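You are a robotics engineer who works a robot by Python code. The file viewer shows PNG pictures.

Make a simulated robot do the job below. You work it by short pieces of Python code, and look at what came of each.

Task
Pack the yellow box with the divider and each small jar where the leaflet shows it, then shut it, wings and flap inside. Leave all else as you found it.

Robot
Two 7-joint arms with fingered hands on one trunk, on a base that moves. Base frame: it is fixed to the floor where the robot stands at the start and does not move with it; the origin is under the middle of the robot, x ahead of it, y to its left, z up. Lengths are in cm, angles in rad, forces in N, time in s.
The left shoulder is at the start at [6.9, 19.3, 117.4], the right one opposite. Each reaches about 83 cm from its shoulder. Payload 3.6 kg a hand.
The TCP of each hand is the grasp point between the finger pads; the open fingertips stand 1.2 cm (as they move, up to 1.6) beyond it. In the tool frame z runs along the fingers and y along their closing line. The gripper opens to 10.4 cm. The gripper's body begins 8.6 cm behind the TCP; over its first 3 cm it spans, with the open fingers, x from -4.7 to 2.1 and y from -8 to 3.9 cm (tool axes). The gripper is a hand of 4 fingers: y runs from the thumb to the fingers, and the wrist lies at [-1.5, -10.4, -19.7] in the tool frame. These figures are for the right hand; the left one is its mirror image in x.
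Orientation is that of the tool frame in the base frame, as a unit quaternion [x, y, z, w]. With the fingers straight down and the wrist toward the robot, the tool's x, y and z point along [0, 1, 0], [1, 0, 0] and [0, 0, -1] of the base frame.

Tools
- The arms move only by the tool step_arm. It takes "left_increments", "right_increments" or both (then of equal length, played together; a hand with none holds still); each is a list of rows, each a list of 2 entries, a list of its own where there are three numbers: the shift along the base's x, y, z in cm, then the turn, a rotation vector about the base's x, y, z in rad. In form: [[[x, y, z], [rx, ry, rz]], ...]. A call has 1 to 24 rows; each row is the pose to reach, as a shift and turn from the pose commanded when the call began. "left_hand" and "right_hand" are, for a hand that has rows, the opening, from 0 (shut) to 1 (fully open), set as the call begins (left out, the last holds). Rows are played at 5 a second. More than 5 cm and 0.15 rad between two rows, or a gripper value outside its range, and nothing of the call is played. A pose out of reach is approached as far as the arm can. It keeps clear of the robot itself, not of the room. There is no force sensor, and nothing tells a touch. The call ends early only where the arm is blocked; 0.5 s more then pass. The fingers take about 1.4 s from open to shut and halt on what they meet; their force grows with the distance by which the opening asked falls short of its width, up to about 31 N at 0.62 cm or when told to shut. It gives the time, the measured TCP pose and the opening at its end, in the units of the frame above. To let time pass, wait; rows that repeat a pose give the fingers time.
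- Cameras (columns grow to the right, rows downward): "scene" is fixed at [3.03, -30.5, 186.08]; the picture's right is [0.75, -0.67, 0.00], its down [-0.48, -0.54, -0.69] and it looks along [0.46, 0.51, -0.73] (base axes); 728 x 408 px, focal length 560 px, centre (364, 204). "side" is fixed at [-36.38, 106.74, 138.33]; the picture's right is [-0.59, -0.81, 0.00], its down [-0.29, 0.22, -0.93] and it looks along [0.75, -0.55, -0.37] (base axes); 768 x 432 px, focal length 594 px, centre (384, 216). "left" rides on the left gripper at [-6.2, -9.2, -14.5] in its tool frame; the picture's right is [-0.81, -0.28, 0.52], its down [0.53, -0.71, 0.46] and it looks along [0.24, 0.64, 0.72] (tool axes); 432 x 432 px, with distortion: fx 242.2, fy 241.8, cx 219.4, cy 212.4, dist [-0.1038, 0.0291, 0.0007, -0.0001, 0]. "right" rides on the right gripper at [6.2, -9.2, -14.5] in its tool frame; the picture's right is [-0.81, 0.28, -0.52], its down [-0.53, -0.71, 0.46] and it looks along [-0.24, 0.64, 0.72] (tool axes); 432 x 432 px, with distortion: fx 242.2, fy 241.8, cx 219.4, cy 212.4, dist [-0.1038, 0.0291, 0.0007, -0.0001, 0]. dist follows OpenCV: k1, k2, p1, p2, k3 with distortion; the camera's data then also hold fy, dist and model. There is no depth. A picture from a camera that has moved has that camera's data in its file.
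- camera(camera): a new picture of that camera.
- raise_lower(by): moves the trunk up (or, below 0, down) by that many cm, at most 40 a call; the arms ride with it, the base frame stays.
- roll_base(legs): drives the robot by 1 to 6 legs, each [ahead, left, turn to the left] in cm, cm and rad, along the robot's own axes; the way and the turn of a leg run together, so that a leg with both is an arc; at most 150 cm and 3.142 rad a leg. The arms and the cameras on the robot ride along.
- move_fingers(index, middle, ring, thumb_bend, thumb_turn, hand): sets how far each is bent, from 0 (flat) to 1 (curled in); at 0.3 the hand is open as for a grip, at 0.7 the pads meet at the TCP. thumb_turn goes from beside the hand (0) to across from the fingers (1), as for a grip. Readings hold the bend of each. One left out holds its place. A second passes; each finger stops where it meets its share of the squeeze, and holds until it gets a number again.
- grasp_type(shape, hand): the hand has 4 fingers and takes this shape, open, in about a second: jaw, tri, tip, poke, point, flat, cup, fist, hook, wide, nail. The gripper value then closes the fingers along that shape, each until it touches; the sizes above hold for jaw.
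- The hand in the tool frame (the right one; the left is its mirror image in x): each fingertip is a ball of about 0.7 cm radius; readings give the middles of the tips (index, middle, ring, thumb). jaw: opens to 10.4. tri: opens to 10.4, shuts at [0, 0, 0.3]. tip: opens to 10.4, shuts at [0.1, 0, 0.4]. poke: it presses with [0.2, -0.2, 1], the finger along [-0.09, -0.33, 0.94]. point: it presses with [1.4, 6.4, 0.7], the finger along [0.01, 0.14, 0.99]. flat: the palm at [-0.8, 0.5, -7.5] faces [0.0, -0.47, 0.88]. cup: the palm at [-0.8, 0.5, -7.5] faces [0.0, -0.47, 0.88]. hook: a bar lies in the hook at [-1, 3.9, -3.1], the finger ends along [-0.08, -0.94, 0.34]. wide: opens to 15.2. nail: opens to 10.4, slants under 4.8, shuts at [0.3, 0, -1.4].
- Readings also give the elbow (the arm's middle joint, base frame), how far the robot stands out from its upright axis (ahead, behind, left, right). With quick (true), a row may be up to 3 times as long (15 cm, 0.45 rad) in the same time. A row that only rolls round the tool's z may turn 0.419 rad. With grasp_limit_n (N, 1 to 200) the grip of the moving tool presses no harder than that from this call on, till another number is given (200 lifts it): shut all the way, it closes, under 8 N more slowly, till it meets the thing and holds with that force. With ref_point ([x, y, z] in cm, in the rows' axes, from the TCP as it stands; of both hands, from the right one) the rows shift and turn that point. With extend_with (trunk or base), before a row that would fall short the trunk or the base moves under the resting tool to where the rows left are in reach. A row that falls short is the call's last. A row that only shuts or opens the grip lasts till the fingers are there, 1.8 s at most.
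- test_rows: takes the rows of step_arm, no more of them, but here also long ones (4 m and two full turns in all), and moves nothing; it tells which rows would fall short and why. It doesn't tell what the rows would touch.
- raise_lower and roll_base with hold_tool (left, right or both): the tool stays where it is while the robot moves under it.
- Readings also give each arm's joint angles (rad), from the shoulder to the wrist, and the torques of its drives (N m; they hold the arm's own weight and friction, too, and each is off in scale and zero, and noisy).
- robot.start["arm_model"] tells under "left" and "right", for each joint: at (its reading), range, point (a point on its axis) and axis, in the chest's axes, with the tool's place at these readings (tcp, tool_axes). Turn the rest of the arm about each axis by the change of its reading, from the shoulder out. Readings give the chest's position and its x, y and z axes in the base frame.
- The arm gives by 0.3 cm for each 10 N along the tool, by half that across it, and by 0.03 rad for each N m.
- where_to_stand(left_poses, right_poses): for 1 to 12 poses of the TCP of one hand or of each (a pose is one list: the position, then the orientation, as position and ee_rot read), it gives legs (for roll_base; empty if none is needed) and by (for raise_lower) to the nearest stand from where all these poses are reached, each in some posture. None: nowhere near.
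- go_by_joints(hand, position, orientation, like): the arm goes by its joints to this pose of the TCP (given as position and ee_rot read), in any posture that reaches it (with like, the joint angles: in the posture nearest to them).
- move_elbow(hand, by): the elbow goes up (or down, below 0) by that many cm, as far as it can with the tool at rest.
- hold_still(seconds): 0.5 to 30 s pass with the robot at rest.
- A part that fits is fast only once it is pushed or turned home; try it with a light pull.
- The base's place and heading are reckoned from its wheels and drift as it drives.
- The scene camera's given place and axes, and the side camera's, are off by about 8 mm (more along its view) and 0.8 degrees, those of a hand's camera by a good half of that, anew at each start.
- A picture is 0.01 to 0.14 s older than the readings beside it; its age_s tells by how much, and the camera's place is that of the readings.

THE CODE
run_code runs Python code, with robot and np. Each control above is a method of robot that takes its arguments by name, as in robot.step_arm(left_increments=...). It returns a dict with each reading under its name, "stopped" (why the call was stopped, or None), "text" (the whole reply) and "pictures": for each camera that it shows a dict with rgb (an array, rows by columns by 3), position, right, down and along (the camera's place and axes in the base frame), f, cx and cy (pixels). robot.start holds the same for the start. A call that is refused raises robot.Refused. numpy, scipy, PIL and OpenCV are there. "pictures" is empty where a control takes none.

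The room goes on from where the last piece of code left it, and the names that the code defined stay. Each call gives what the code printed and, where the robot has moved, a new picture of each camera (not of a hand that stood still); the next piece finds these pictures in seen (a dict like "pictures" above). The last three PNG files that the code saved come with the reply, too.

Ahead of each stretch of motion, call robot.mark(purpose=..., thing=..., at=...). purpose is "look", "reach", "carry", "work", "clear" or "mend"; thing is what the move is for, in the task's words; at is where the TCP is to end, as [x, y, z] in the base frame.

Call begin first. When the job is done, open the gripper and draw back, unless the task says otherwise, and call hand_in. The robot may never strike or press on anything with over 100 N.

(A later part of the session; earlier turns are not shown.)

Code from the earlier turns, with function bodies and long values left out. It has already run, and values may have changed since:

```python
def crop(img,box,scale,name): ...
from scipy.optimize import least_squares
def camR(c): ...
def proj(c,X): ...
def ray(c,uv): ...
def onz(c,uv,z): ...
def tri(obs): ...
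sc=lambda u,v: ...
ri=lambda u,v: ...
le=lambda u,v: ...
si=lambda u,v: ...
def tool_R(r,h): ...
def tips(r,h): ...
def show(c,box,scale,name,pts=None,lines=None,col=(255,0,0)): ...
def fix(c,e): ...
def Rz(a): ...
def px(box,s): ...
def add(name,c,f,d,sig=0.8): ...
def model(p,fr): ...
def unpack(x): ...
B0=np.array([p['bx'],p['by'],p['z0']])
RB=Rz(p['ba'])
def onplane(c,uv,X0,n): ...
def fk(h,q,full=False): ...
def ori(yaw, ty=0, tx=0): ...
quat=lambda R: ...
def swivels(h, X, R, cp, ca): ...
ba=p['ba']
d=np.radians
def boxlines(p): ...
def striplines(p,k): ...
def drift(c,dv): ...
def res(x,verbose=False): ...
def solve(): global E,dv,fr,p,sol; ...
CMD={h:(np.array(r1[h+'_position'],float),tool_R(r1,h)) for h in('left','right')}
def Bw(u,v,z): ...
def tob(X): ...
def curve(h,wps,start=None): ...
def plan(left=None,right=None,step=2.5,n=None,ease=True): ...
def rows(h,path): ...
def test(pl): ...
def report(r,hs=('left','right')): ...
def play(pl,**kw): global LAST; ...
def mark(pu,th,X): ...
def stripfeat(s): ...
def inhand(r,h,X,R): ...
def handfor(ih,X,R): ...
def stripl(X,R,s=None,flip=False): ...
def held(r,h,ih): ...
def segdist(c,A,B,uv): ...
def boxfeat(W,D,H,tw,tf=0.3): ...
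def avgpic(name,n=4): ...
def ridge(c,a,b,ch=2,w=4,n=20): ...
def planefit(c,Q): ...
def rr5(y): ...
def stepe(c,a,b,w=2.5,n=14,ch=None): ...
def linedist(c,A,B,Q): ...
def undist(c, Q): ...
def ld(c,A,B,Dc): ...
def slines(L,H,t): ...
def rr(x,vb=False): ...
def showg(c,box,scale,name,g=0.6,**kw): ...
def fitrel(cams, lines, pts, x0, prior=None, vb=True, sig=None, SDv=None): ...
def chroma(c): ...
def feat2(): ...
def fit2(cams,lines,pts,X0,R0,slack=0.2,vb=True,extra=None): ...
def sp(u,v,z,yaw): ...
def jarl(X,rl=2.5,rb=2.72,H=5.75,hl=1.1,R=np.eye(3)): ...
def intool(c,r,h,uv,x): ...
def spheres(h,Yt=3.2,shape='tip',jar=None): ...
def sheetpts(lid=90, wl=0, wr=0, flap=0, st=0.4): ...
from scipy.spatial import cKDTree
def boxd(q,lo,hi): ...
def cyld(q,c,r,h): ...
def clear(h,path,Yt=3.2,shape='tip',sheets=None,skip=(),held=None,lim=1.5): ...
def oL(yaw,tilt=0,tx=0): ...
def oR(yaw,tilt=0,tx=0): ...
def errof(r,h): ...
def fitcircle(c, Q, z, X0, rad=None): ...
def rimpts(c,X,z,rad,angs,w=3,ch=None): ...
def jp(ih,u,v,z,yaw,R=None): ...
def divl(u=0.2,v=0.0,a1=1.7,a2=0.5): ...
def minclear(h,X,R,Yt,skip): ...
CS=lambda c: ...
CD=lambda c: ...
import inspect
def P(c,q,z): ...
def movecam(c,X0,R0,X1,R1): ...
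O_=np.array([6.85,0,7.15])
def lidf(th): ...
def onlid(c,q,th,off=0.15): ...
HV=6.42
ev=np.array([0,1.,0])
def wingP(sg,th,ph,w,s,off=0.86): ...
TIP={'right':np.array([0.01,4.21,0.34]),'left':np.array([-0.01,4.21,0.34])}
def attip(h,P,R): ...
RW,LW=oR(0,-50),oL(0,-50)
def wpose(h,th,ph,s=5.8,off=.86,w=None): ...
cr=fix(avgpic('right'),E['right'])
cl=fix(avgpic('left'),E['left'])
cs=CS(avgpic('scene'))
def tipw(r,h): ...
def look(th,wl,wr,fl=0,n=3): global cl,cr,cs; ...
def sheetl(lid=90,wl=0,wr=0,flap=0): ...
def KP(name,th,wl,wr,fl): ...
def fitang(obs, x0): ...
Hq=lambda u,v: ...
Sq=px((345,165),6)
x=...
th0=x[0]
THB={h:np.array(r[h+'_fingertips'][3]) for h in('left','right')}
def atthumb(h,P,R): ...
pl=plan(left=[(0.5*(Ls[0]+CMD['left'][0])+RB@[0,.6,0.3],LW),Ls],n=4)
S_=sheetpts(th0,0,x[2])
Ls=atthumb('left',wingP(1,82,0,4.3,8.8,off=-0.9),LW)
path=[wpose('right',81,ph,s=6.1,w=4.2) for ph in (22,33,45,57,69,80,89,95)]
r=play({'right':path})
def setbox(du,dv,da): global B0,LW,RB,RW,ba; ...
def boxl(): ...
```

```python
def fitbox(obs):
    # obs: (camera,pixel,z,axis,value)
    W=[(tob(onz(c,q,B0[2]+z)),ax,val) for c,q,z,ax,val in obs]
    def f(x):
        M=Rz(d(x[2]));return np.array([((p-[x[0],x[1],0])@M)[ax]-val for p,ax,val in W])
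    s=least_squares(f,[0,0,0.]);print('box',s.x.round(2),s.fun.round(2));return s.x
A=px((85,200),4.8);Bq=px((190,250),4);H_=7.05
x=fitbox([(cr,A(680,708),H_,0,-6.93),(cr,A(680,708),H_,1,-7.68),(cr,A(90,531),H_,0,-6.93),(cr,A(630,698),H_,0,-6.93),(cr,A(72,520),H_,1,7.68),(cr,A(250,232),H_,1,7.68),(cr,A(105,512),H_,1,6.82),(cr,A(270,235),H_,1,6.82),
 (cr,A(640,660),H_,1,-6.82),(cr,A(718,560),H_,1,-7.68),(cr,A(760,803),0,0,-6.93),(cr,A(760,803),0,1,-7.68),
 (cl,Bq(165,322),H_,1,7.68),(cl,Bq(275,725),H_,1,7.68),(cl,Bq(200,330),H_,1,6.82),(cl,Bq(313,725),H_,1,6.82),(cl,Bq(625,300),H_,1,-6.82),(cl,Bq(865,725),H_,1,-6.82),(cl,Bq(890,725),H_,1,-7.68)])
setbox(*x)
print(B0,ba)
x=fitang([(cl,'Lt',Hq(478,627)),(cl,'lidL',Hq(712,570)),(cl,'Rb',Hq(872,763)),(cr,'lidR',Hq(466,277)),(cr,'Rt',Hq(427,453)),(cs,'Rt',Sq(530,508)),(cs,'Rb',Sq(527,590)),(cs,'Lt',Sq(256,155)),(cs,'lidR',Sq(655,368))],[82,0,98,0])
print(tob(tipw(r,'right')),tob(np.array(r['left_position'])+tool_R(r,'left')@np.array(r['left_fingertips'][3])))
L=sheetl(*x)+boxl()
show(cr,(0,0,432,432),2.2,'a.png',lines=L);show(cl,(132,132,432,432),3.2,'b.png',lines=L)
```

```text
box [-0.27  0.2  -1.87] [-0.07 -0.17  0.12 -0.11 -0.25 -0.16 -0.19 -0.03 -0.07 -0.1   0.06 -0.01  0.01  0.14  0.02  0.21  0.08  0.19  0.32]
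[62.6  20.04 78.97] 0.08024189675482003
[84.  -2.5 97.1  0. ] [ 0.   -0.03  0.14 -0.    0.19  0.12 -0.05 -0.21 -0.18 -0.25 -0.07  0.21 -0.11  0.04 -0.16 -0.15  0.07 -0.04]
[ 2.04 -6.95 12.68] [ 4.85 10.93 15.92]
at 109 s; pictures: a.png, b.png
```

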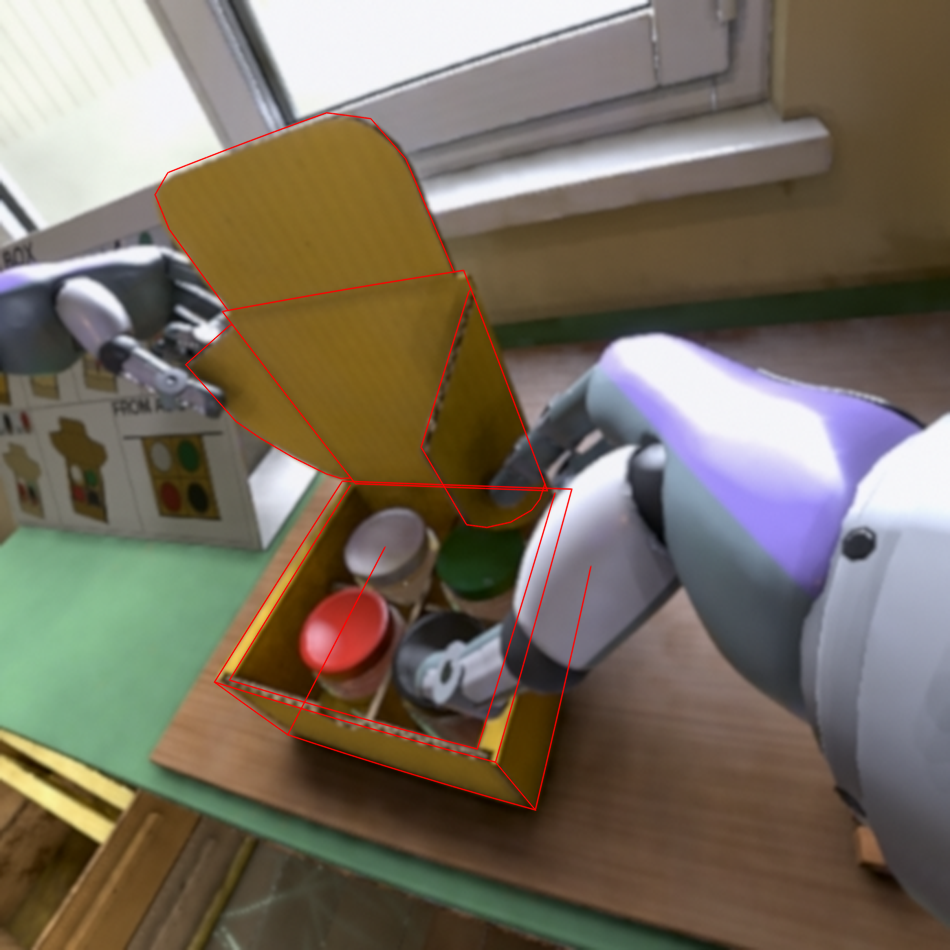

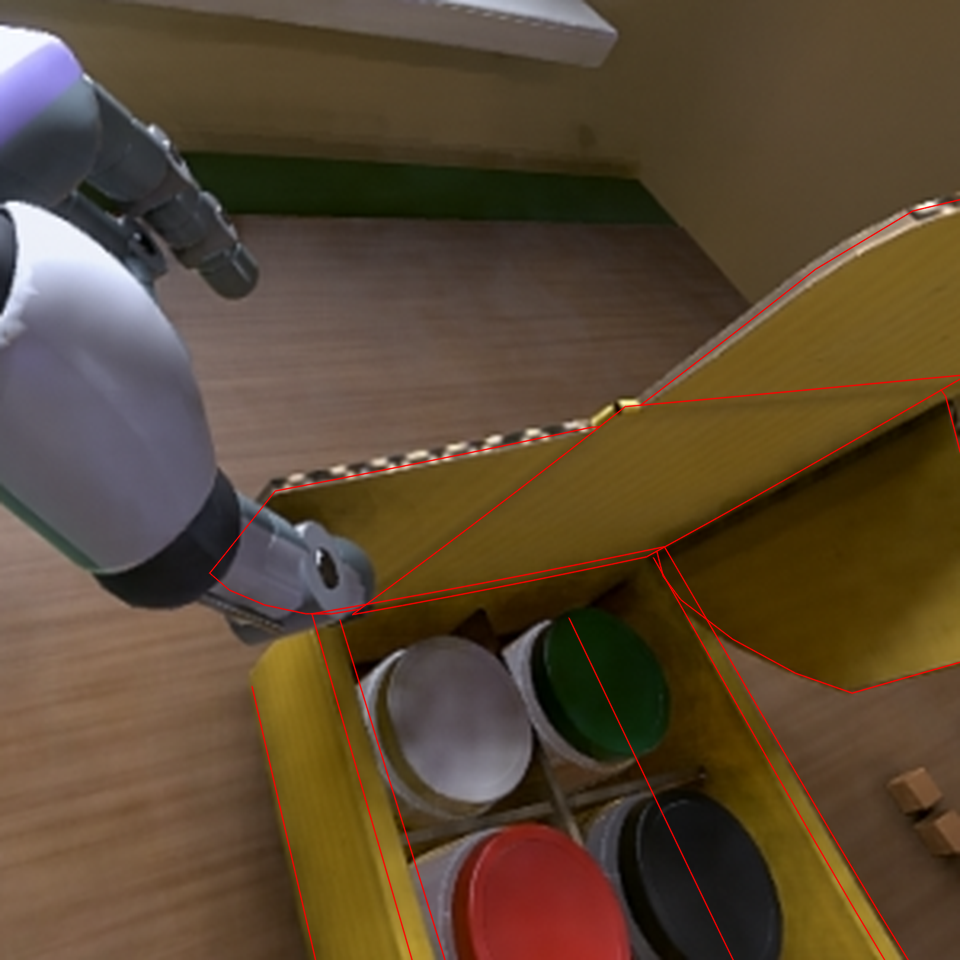

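```python
TIP['left']=np.array([-0.01,4.2,0.41])
P0=wpose('left',84,0,off=1.1)
pl=plan(left=[(0.5*(P0[0]+CMD['left'][0])+RB@[0.3,.5,-0.3],LW),P0],n=4,ease=False)
pl['left']+=[wpose('left',84,ph) for ph in (12,25,38)]
S_=sheetpts(84,-2,97)
for X,R in pl['left'][:4]:
    D={n:round(float(cKDTree(S_['wingL']).query(tob(X+R@c))[0]-.15-rr),2) for n,c,rr in spheres('left',4.15,'tip')}
    print({k:v for k,v in D.items() if v<1.2})
mark('work','left wing of the yellow box',wpose('left',84,91)[0])
r=play(pl)
look(84,38,97)
```

```text
{}
{}
{}
{'itip': 0.09, 'iDIP': 0.38, 'iPIP': 1.18}
t 110.4 stopped None
left [61.68 31.01 92.07] box [-0.04 11.01 13.1 ] err [0.02 0.23 0.15] [ 0.08 -0.32  0.12] gap 7.03 q [ 0.27  0.67  0.33  2.15  1.31 -1.09  0.54] elb [22.31, 47.48, 93.47]
   tips [[0.04, 4.38, 0.35], [0.89, -0.41, -4.64], [2.48, -0.76, -5.5], [0.04, -4.19, 0.22]] bend [0.42, 0.93, 0.95, 0.42, 1.0] tq [3.77, 5.97, 2.65, 3.84, 0.62, 0.31, -0.08]
tips [ 2.05 -6.99 12.53] [ 4.35 10.92 12.87]
at 110 s; pictures: scene, left, side, a.png, b.png, c.png
```

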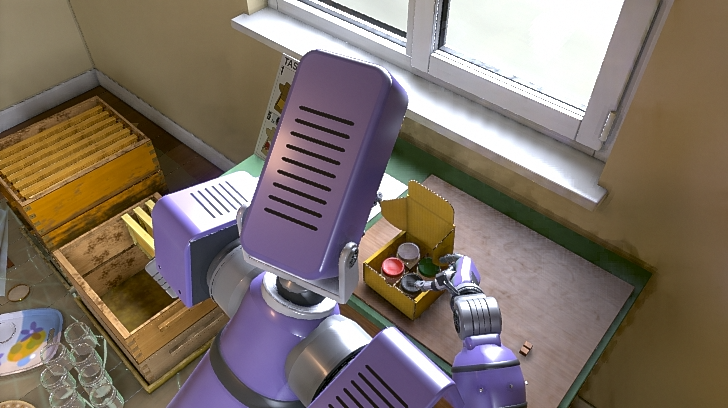

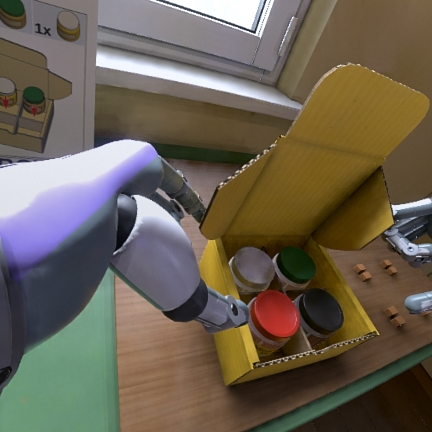

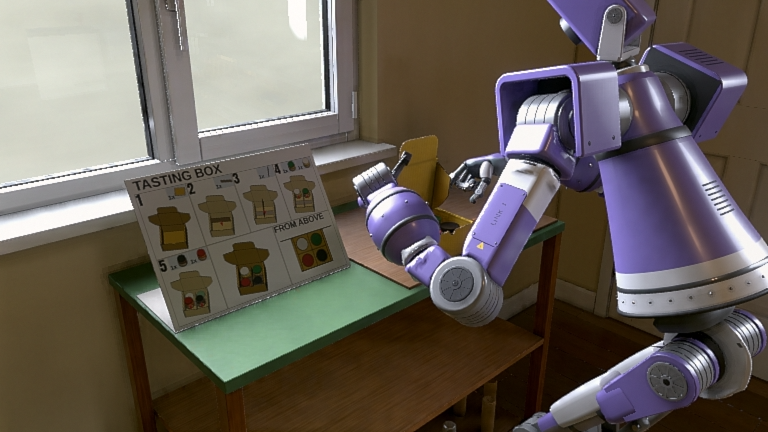

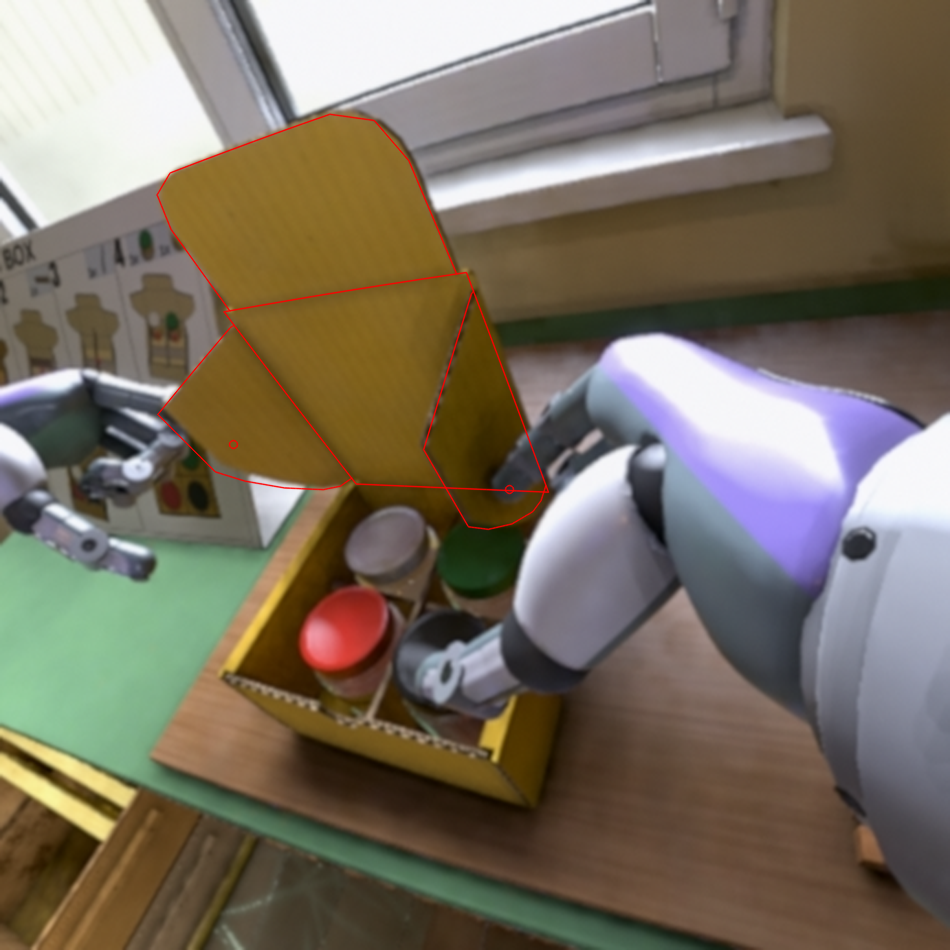

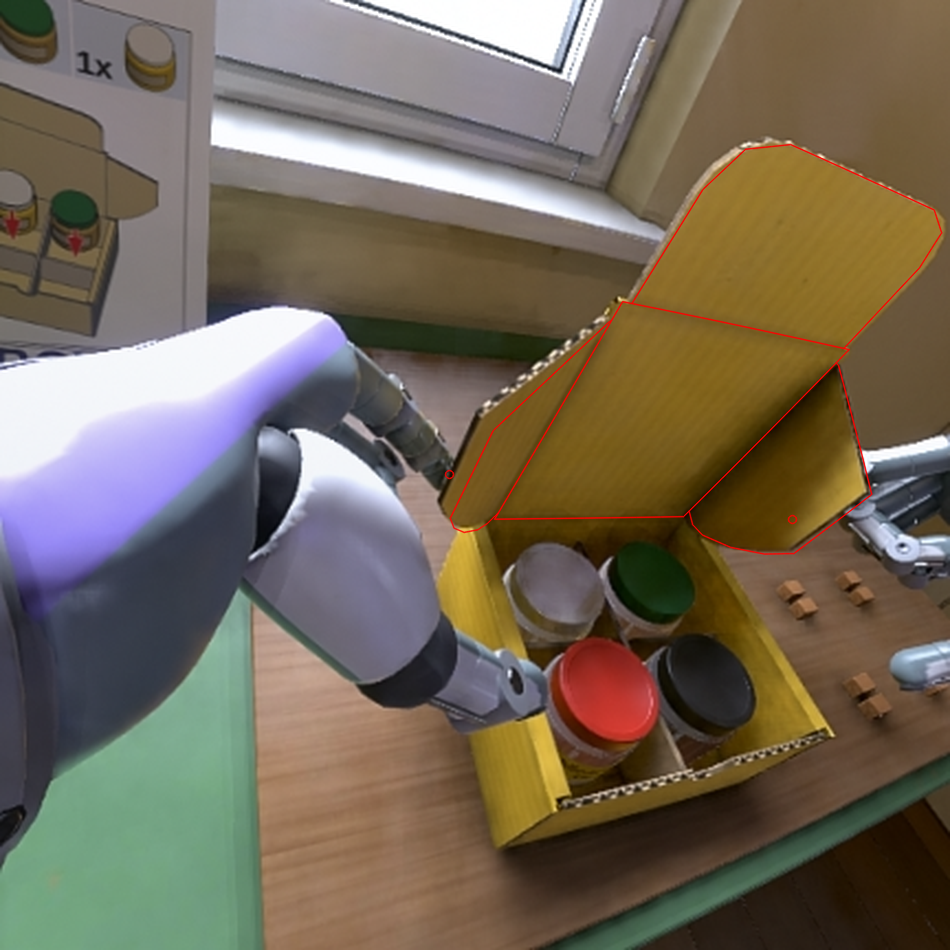

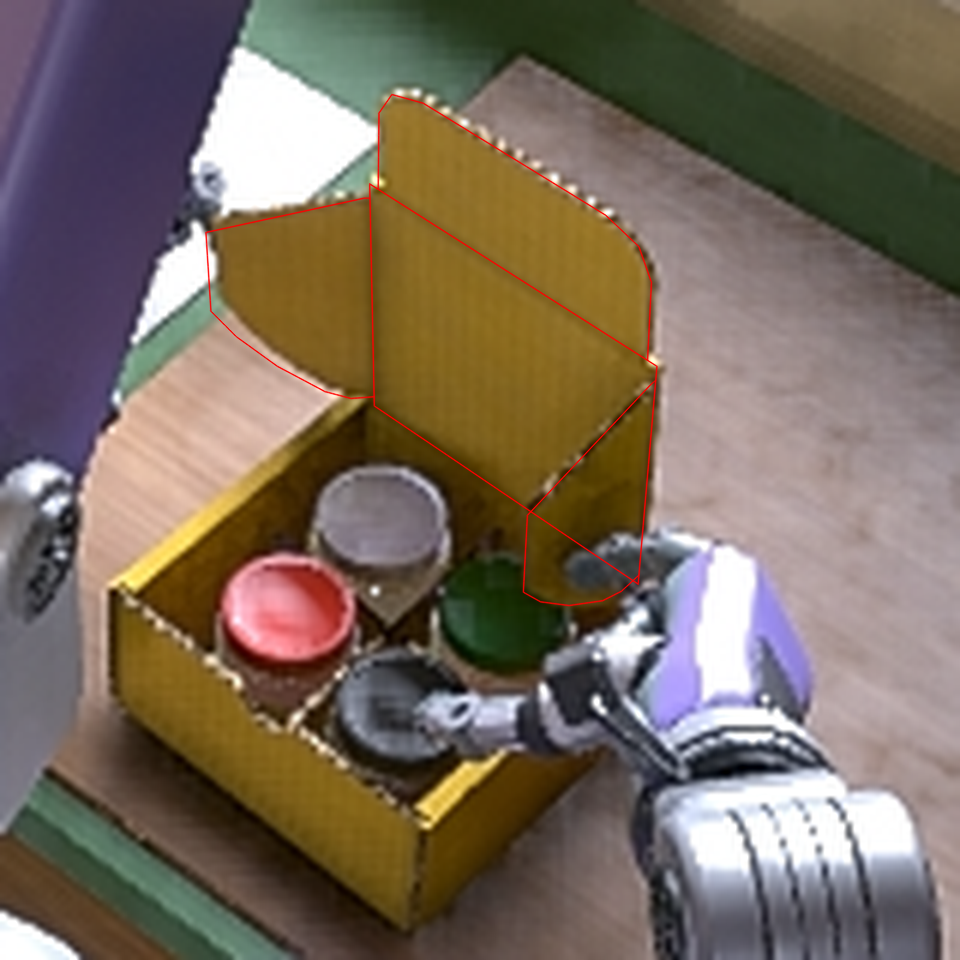

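```python
DV={'left':-0.15,'right':-0.13}
def wp2(h,th,ph,s,w=None):
    X,R=wpose(h,th,ph,s=s,w=w);return X+RB@[0,DV[h],0],R
TIP['right']=np.array([0.0,4.05,0.34]);TIP['left']=np.array([0.0,4.15,0.38])
pl_=[wp2('left',84,ph,5.8) for ph in (49,61,73,83,90)]
Rend=wp2('right',84,90,5.9,4.15);X0=CMD['right'][0]
print(tob(X0),tob(Rend[0]))
pr_=[(X0+(Rend[0]-X0)*t,RW) for t in (0,0.1,.4,.75,1)]
r=play({'left':pl_,'right':pr_})
look(84,92,92)
```

```text
[-1.95 -7.43 12.78] [-1.88 -7.8  12.8 ]
t 111.9 stopped None
left [60.27 27.3  91.89] box [-1.74  7.43 12.92] err [0.09 0.15 0.17] [ 0.15 -0.24  0.09] gap 6.88 q [ 0.23  0.63  0.28  2.26  1.19 -1.08  0.64] elb [21.51, 46.02, 92.76]
   tips [[0.05, 3.98, 0.45], [0.89, -0.41, -4.64], [2.48, -0.76, -5.5], [0.04, -4.19, 0.22]] bend [0.44, 0.93, 0.95, 0.42, 1.0] tq [3.46, 4.73, 2.38, 4.08, 0.48, 0.61, 0.03]
right [61.3  12.17 91.85] box [-1.93 -7.74 12.88] err [-0.05  0.06  0.08] [-0.24 -0.1  -0.16] gap 6.8 q [ 0.82  0.53 -0.66  2.22  0.65 -1.03  1.16] elb [35.6, -25.2, 91.96]
   tips [[0.01, 4.25, 0.42], [-0.81, -0.37, -4.63], [-2.45, -0.73, -5.53], [-0.01, -4.31, 0.29]] bend [0.43, 0.93, 0.95, 0.43, 1.0] tq [8.98, 1.37, 4.13, 4.69, 0.01, 1.06, 0.05]
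tips [ 2.31 -7.28 12.62] [ 2.25  7.25 12.61]
at 112 s; pictures: scene, right, left, side, a.png, b.png, c.png
```

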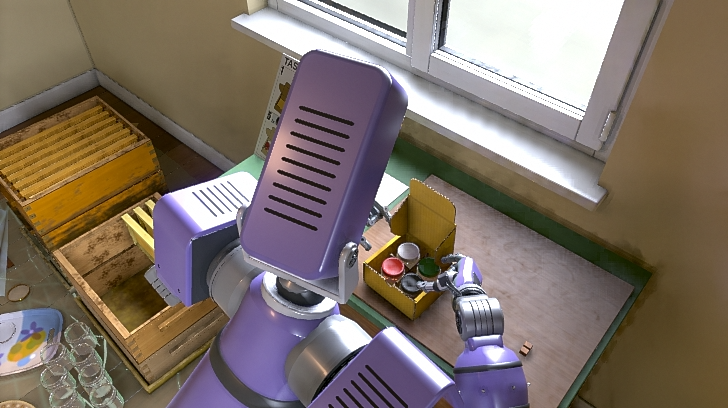

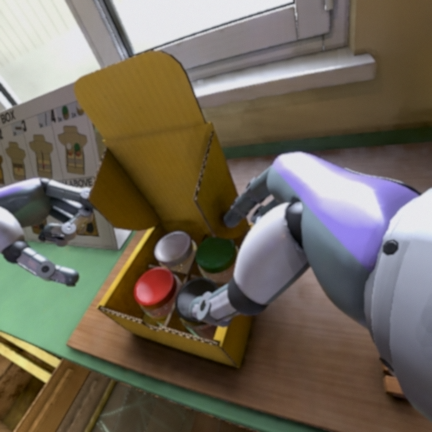

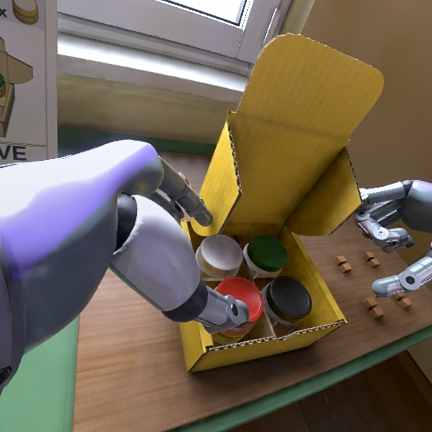

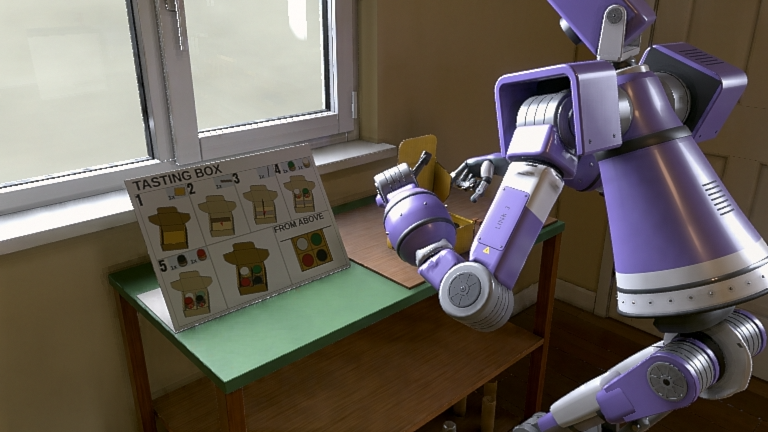

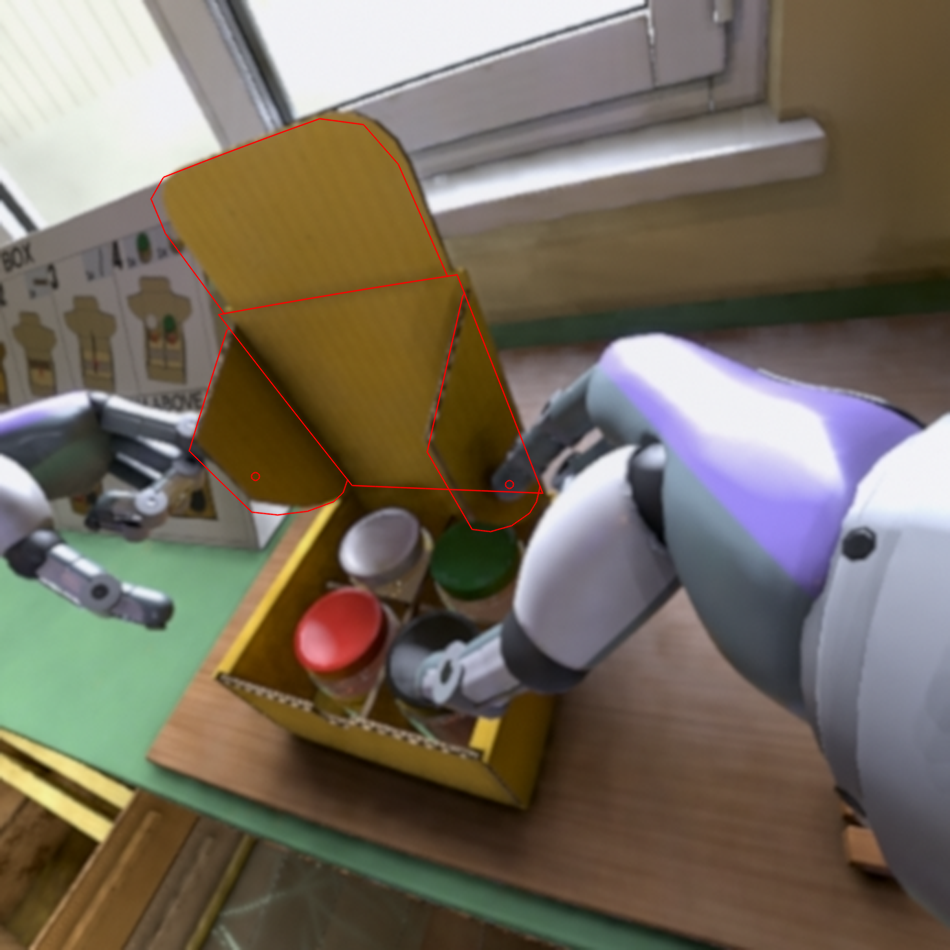

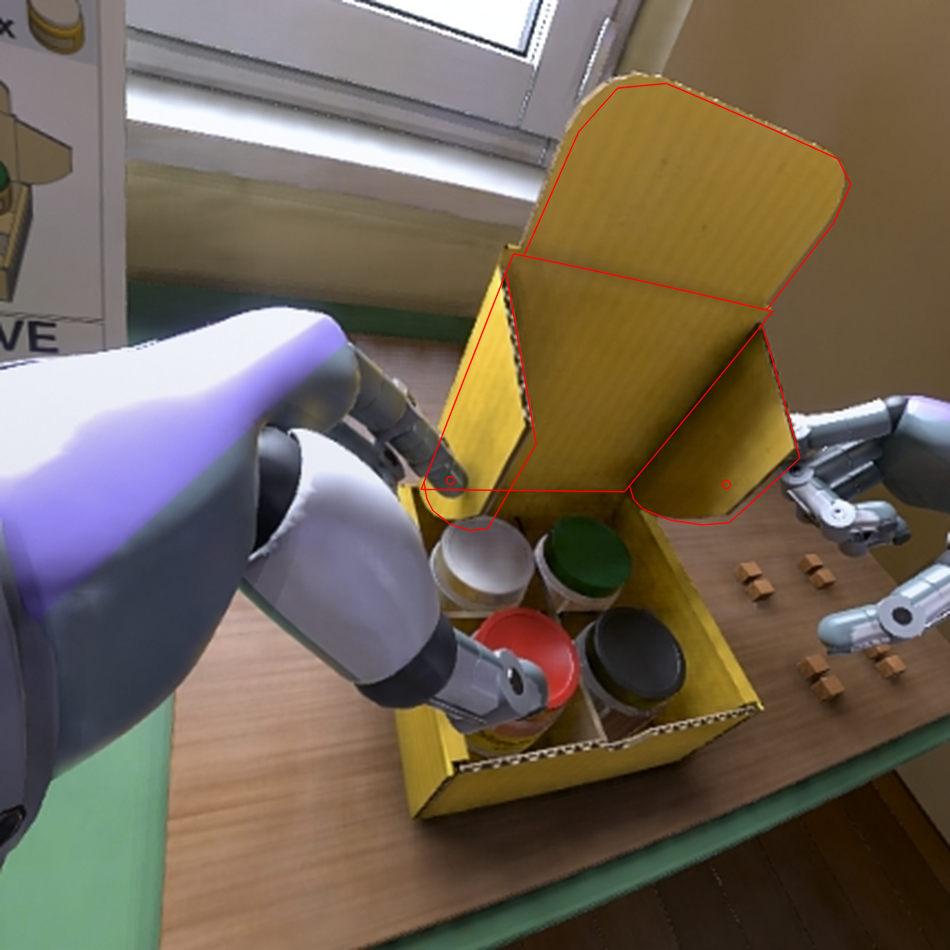

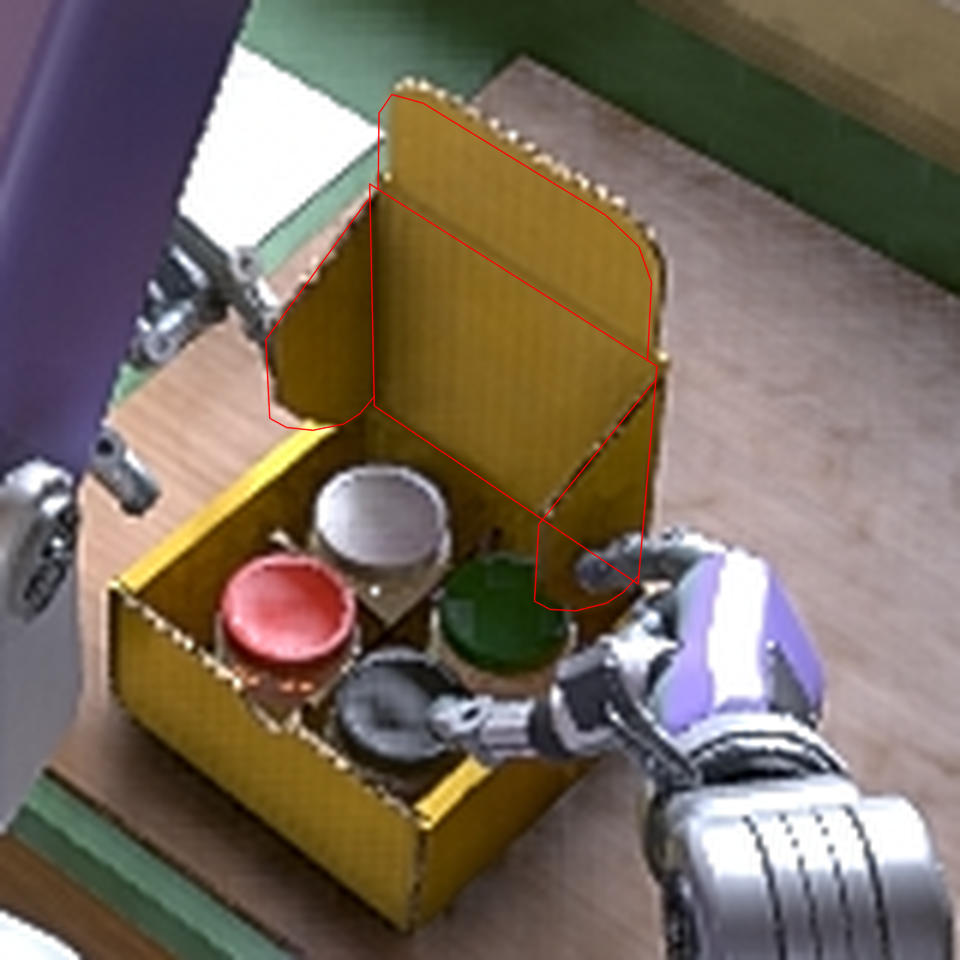

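```python
OH=O_+np.array([0.05,0,0])
def about(P,da):
    # lower by da degrees about the lid hinge
    q=P-OH;a=np.arctan2(q[2],-q[0])-d(da);R_=np.hypot(q[0],q[2]);return OH+np.array([-R_*np.cos(a),q[1],R_*np.sin(a)])
T0={h:tob(tipw(r,h)) for h in('left','right')}
pl={h:[(CMD[h][0]+RB@(about(T0[h],da)-T0[h]),CMD[h][1]) for da in (4,10,17,24,30,36,40)] for h in T0}
print([about(T0[h],40) for h in T0])
test(pl)
mark('work','lid of the yellow box',pl['right'][-1][0])
r=play(pl)
look(46,92,92)
```

```text
[array([-0.17,  7.25,  8.34]), array([-0.13, -7.28,  8.39])]
every row is in reach
left fingertips at the last pose, as now bent (base frame): [[61.7, 27.1, 87.3], [56.8, 31.2, 89.9], [56.4, 32.8, 89.2], [53.6, 26.3, 87.4]]
right fingertips at the last pose, as now bent (base frame): [[63.0, 12.8, 87.3], [58.9, 7.9, 90.0], [58.8, 6.1, 89.2], [54.6, 11.8, 87.4]]
t 114.4 stopped None
left [57.74 27.01 87.52] box [-4.29  7.34  8.55] err [-0.03  0.05  0.07] [ 0.15 -0.17 -0.13] gap 7.16 q [ 0.1   0.56  0.28  2.24  1.19 -0.99  0.5 ] elb [17.5, 44.59, 92.43]
   tips [[-0.02, 4.15, 0.38], [0.89, -0.41, -4.64], [2.48, -0.76, -5.5], [0.04, -4.19, 0.22]] bend [0.43, 0.93, 0.95, 0.42, 1.0] tq [2.64, 5.19, 3.2, 4.25, 0.36, 0.68, 0.03]
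right [58.88 11.97 87.54] box [-4.36 -7.74  8.57] err [-0.04  0.06 -0.01] [-0.14 -0.05 -0.05] gap 7.03 q [ 0.68  0.56 -0.68  2.21  0.58 -0.91  1.13] elb [32.19, -26.34, 90.87]
   tips [[0.03, 4.17, 0.45], [-0.81, -0.37, -4.63], [-2.45, -0.73, -5.53], [-0.01, -4.31, 0.29]] bend [0.43, 0.93, 0.95, 0.43, 1.0] tq [7.98, 2.0, 3.83, 4.85, -0.13, 0.85, -0.01]
tips [-0.2  -7.24  8.3 ] [-0.13  7.17  8.33]
at 114 s; pictures: scene, right, left, side, a.png, b.png, c.png
```

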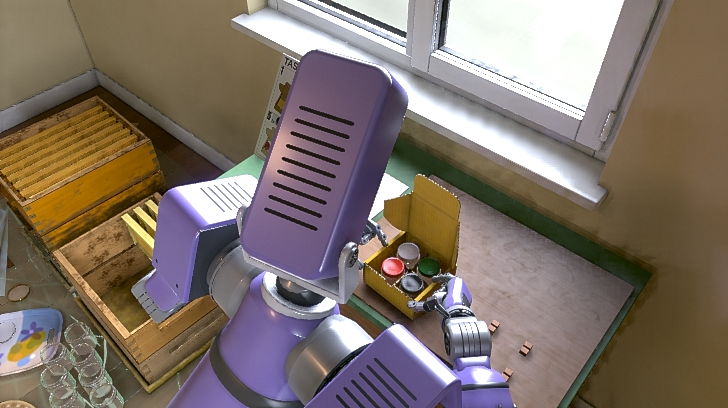

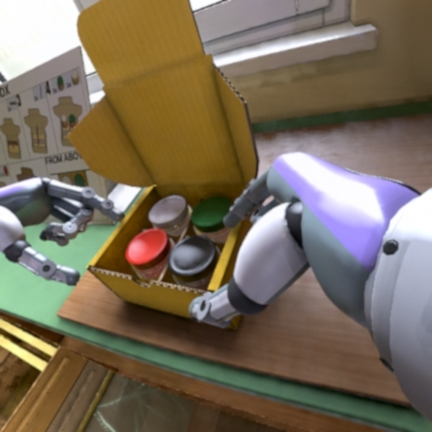

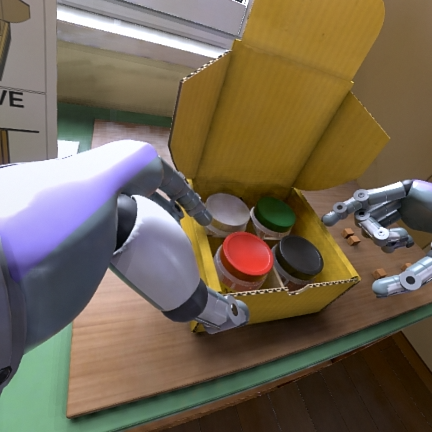

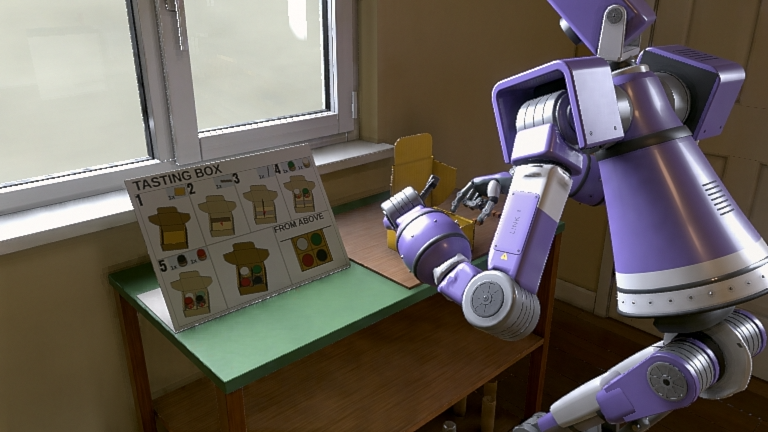

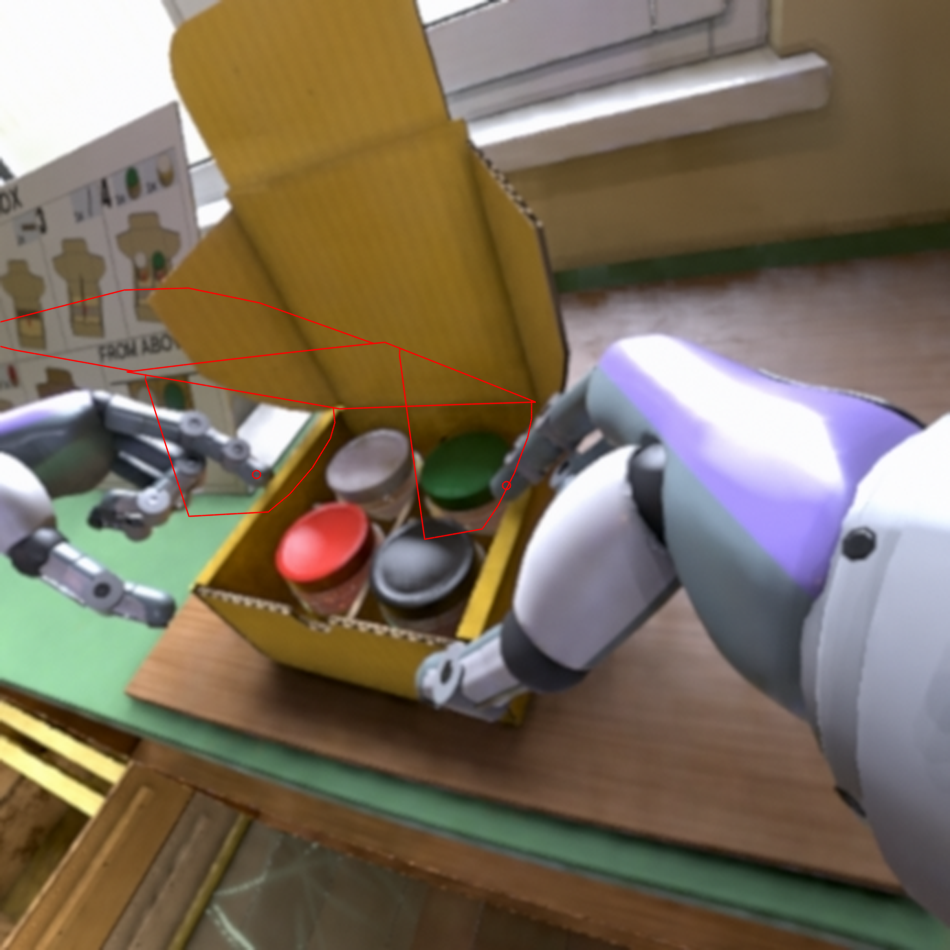

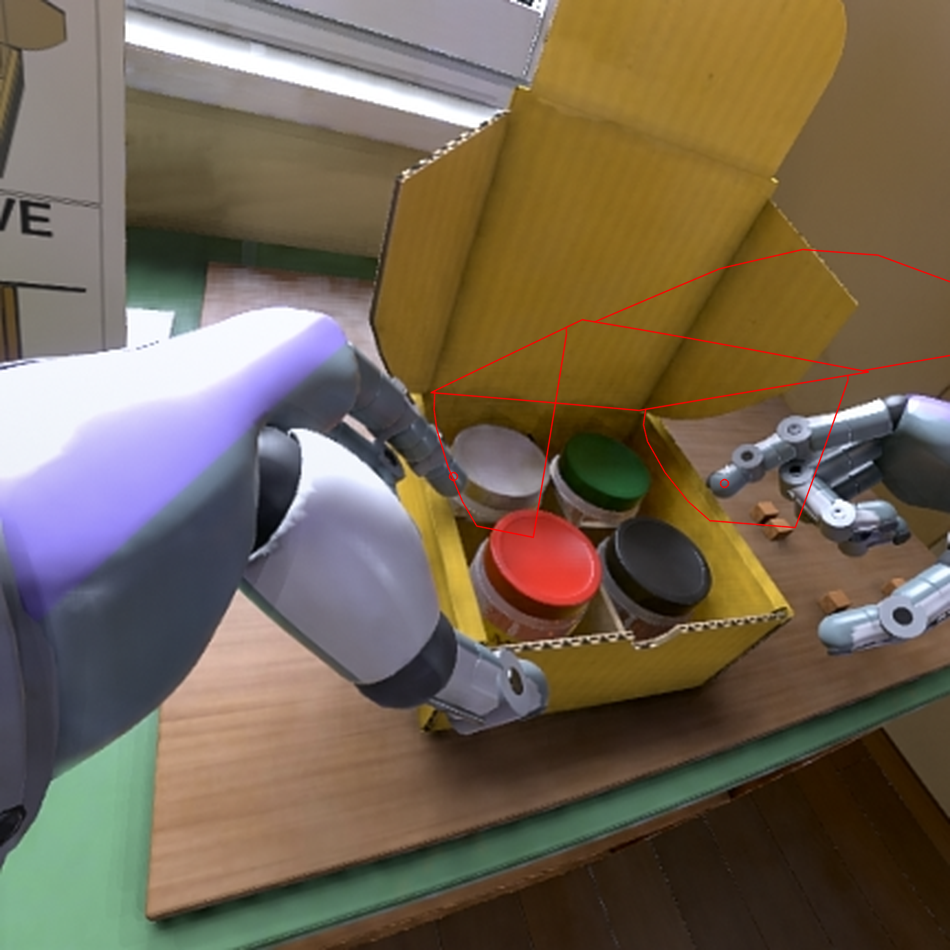

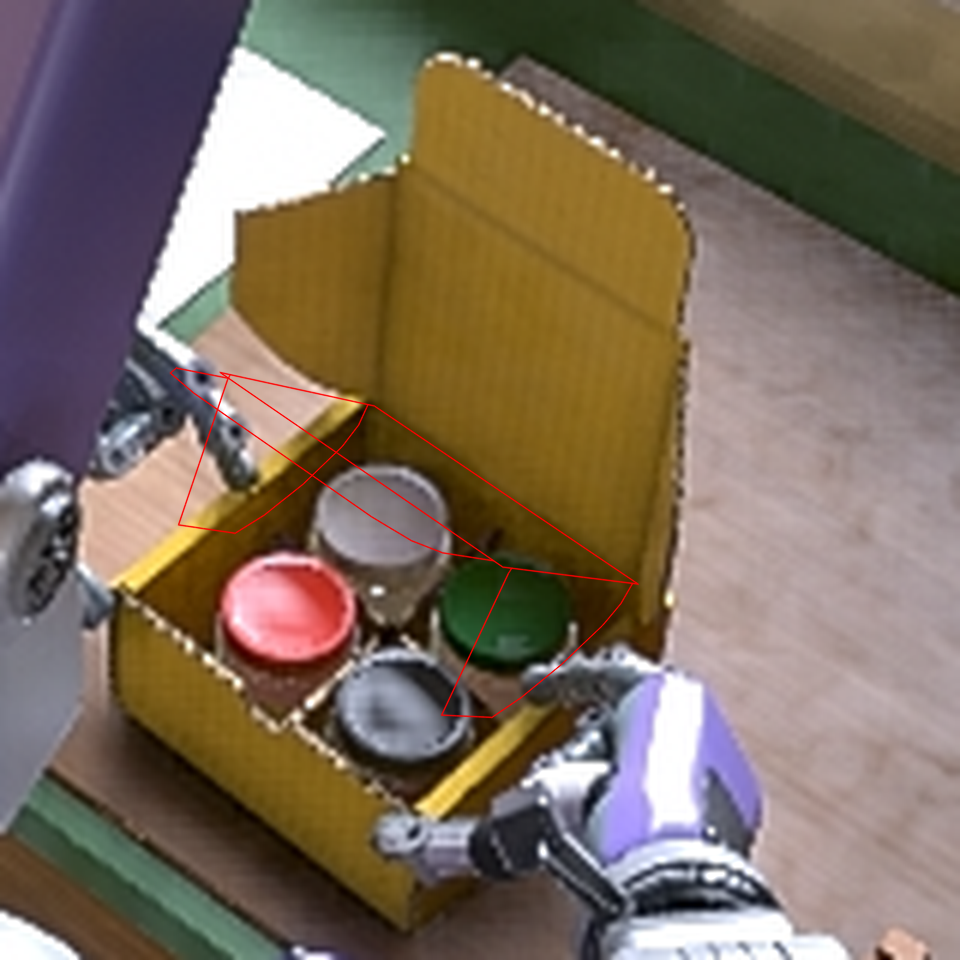

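```python
x=fitang([(cl,'Lt',Hq(400,178)),(cl,'Lb',Hq(372,322)),(cl,'lidL',Hq(516,89)),(cl,'lidR',Hq(776,180)),(cl,'Rt',Hq(857,303)),(cl,'Rb',Hq(787,393)),
 (cr,'lidR',Hq(465,121)),(cr,'Rt',Hq(540,222)),(cr,'Rb',Hq(567,352)),(cr,'Lt',Hq(150,297)),(cr,'Lb',Hq(198,372)),(cs,'Lt',Sq(236,213)),(cs,'lidR',Sq(686,343))],[92,48,50,0])
L=sheetl(*x)+boxl()
showg(cl,(150,140,240,230),10,'a.png',g=.7)
showg(cl,(255,140,345,230),10,'b.png',g=.7)
show(cl,(132,0,432,340),3,'c.png',lines=L)
print(r['text'])
```

```text
[91.3 43.9 52.7  0. ] [-0.12  0.05 -0.1  -0.08  0.03  0.07 -0.39  0.07 -0.18 -0.08  0.3  -0.43 -0.3  -0.05 -0.1   0.08 -0.07  0.02 -0.48  0.1  -0.2   0.23 -0.23  0.04
  0.04 -0.16]
time_s: 114.4
left_position: [57.74, 27.01, 87.52]
left_ee_rot: [0.605, 0.675, -0.28, 0.315]
left_finger_gap: 7.16
left_shape: tip
left_bend: [0.43, 0.93, 0.95, 0.42, 1.0]
left_fingertips: [[-0.02, 4.15, 0.38], [0.89, -0.41, -4.64], [2.48, -0.76, -5.5], [0.04, -4.19, 0.22]]
left_joint angles: [0.096, 0.565, 0.276, 2.241, 1.19, -0.988, 0.499]
left_joint torques: [2.64, 5.19, 3.2, 4.25, 0.36, 0.68, 0.03]
left_elbow: [17.5, 44.59, 92.43]
right_position: [58.88, 11.97, 87.54]
right_ee_rot: [0.604, 0.676, 0.281, -0.314]
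right_finger_gap: 7.03
right_shape: tip
right_bend: [0.43, 0.93, 0.95, 0.43, 1.0]
right_fingertips: [[0.03, 4.17, 0.45], [-0.81, -0.37, -4.63], [-2.45, -0.73, -5.53], [-0.01, -4.31, 0.29]]
right_joint angles: [0.681, 0.555, -0.681, 2.213, 0.576, -0.909, 1.126]
right_joint torques: [7.98, 2.0, 3.83, 4.85, -0.13, 0.85, -0.01]
right_elbow: [32.19, -26.34, 90.87]
left joints allow a turn about the tool's z of: [3.491, -2.269]
right joints allow a turn about the tool's z of: [2.094, -0.524]
trunk travel left (down, up): [-40.7, 12.9]
robot x, y, heading: [17.7, 7.73, 0.001]
stands out: [46.9, 26.0, 44.7, 41.6]
chest position: [22.95, 7.96, 118.44]
chest axes: [[0.8859, 0.0002, -0.4639], [-0.0002, 1.0, 0.0], [0.4639, 0.0001, 0.8859]]
at 114 s; pictures: a.png, b.png, c.png
```

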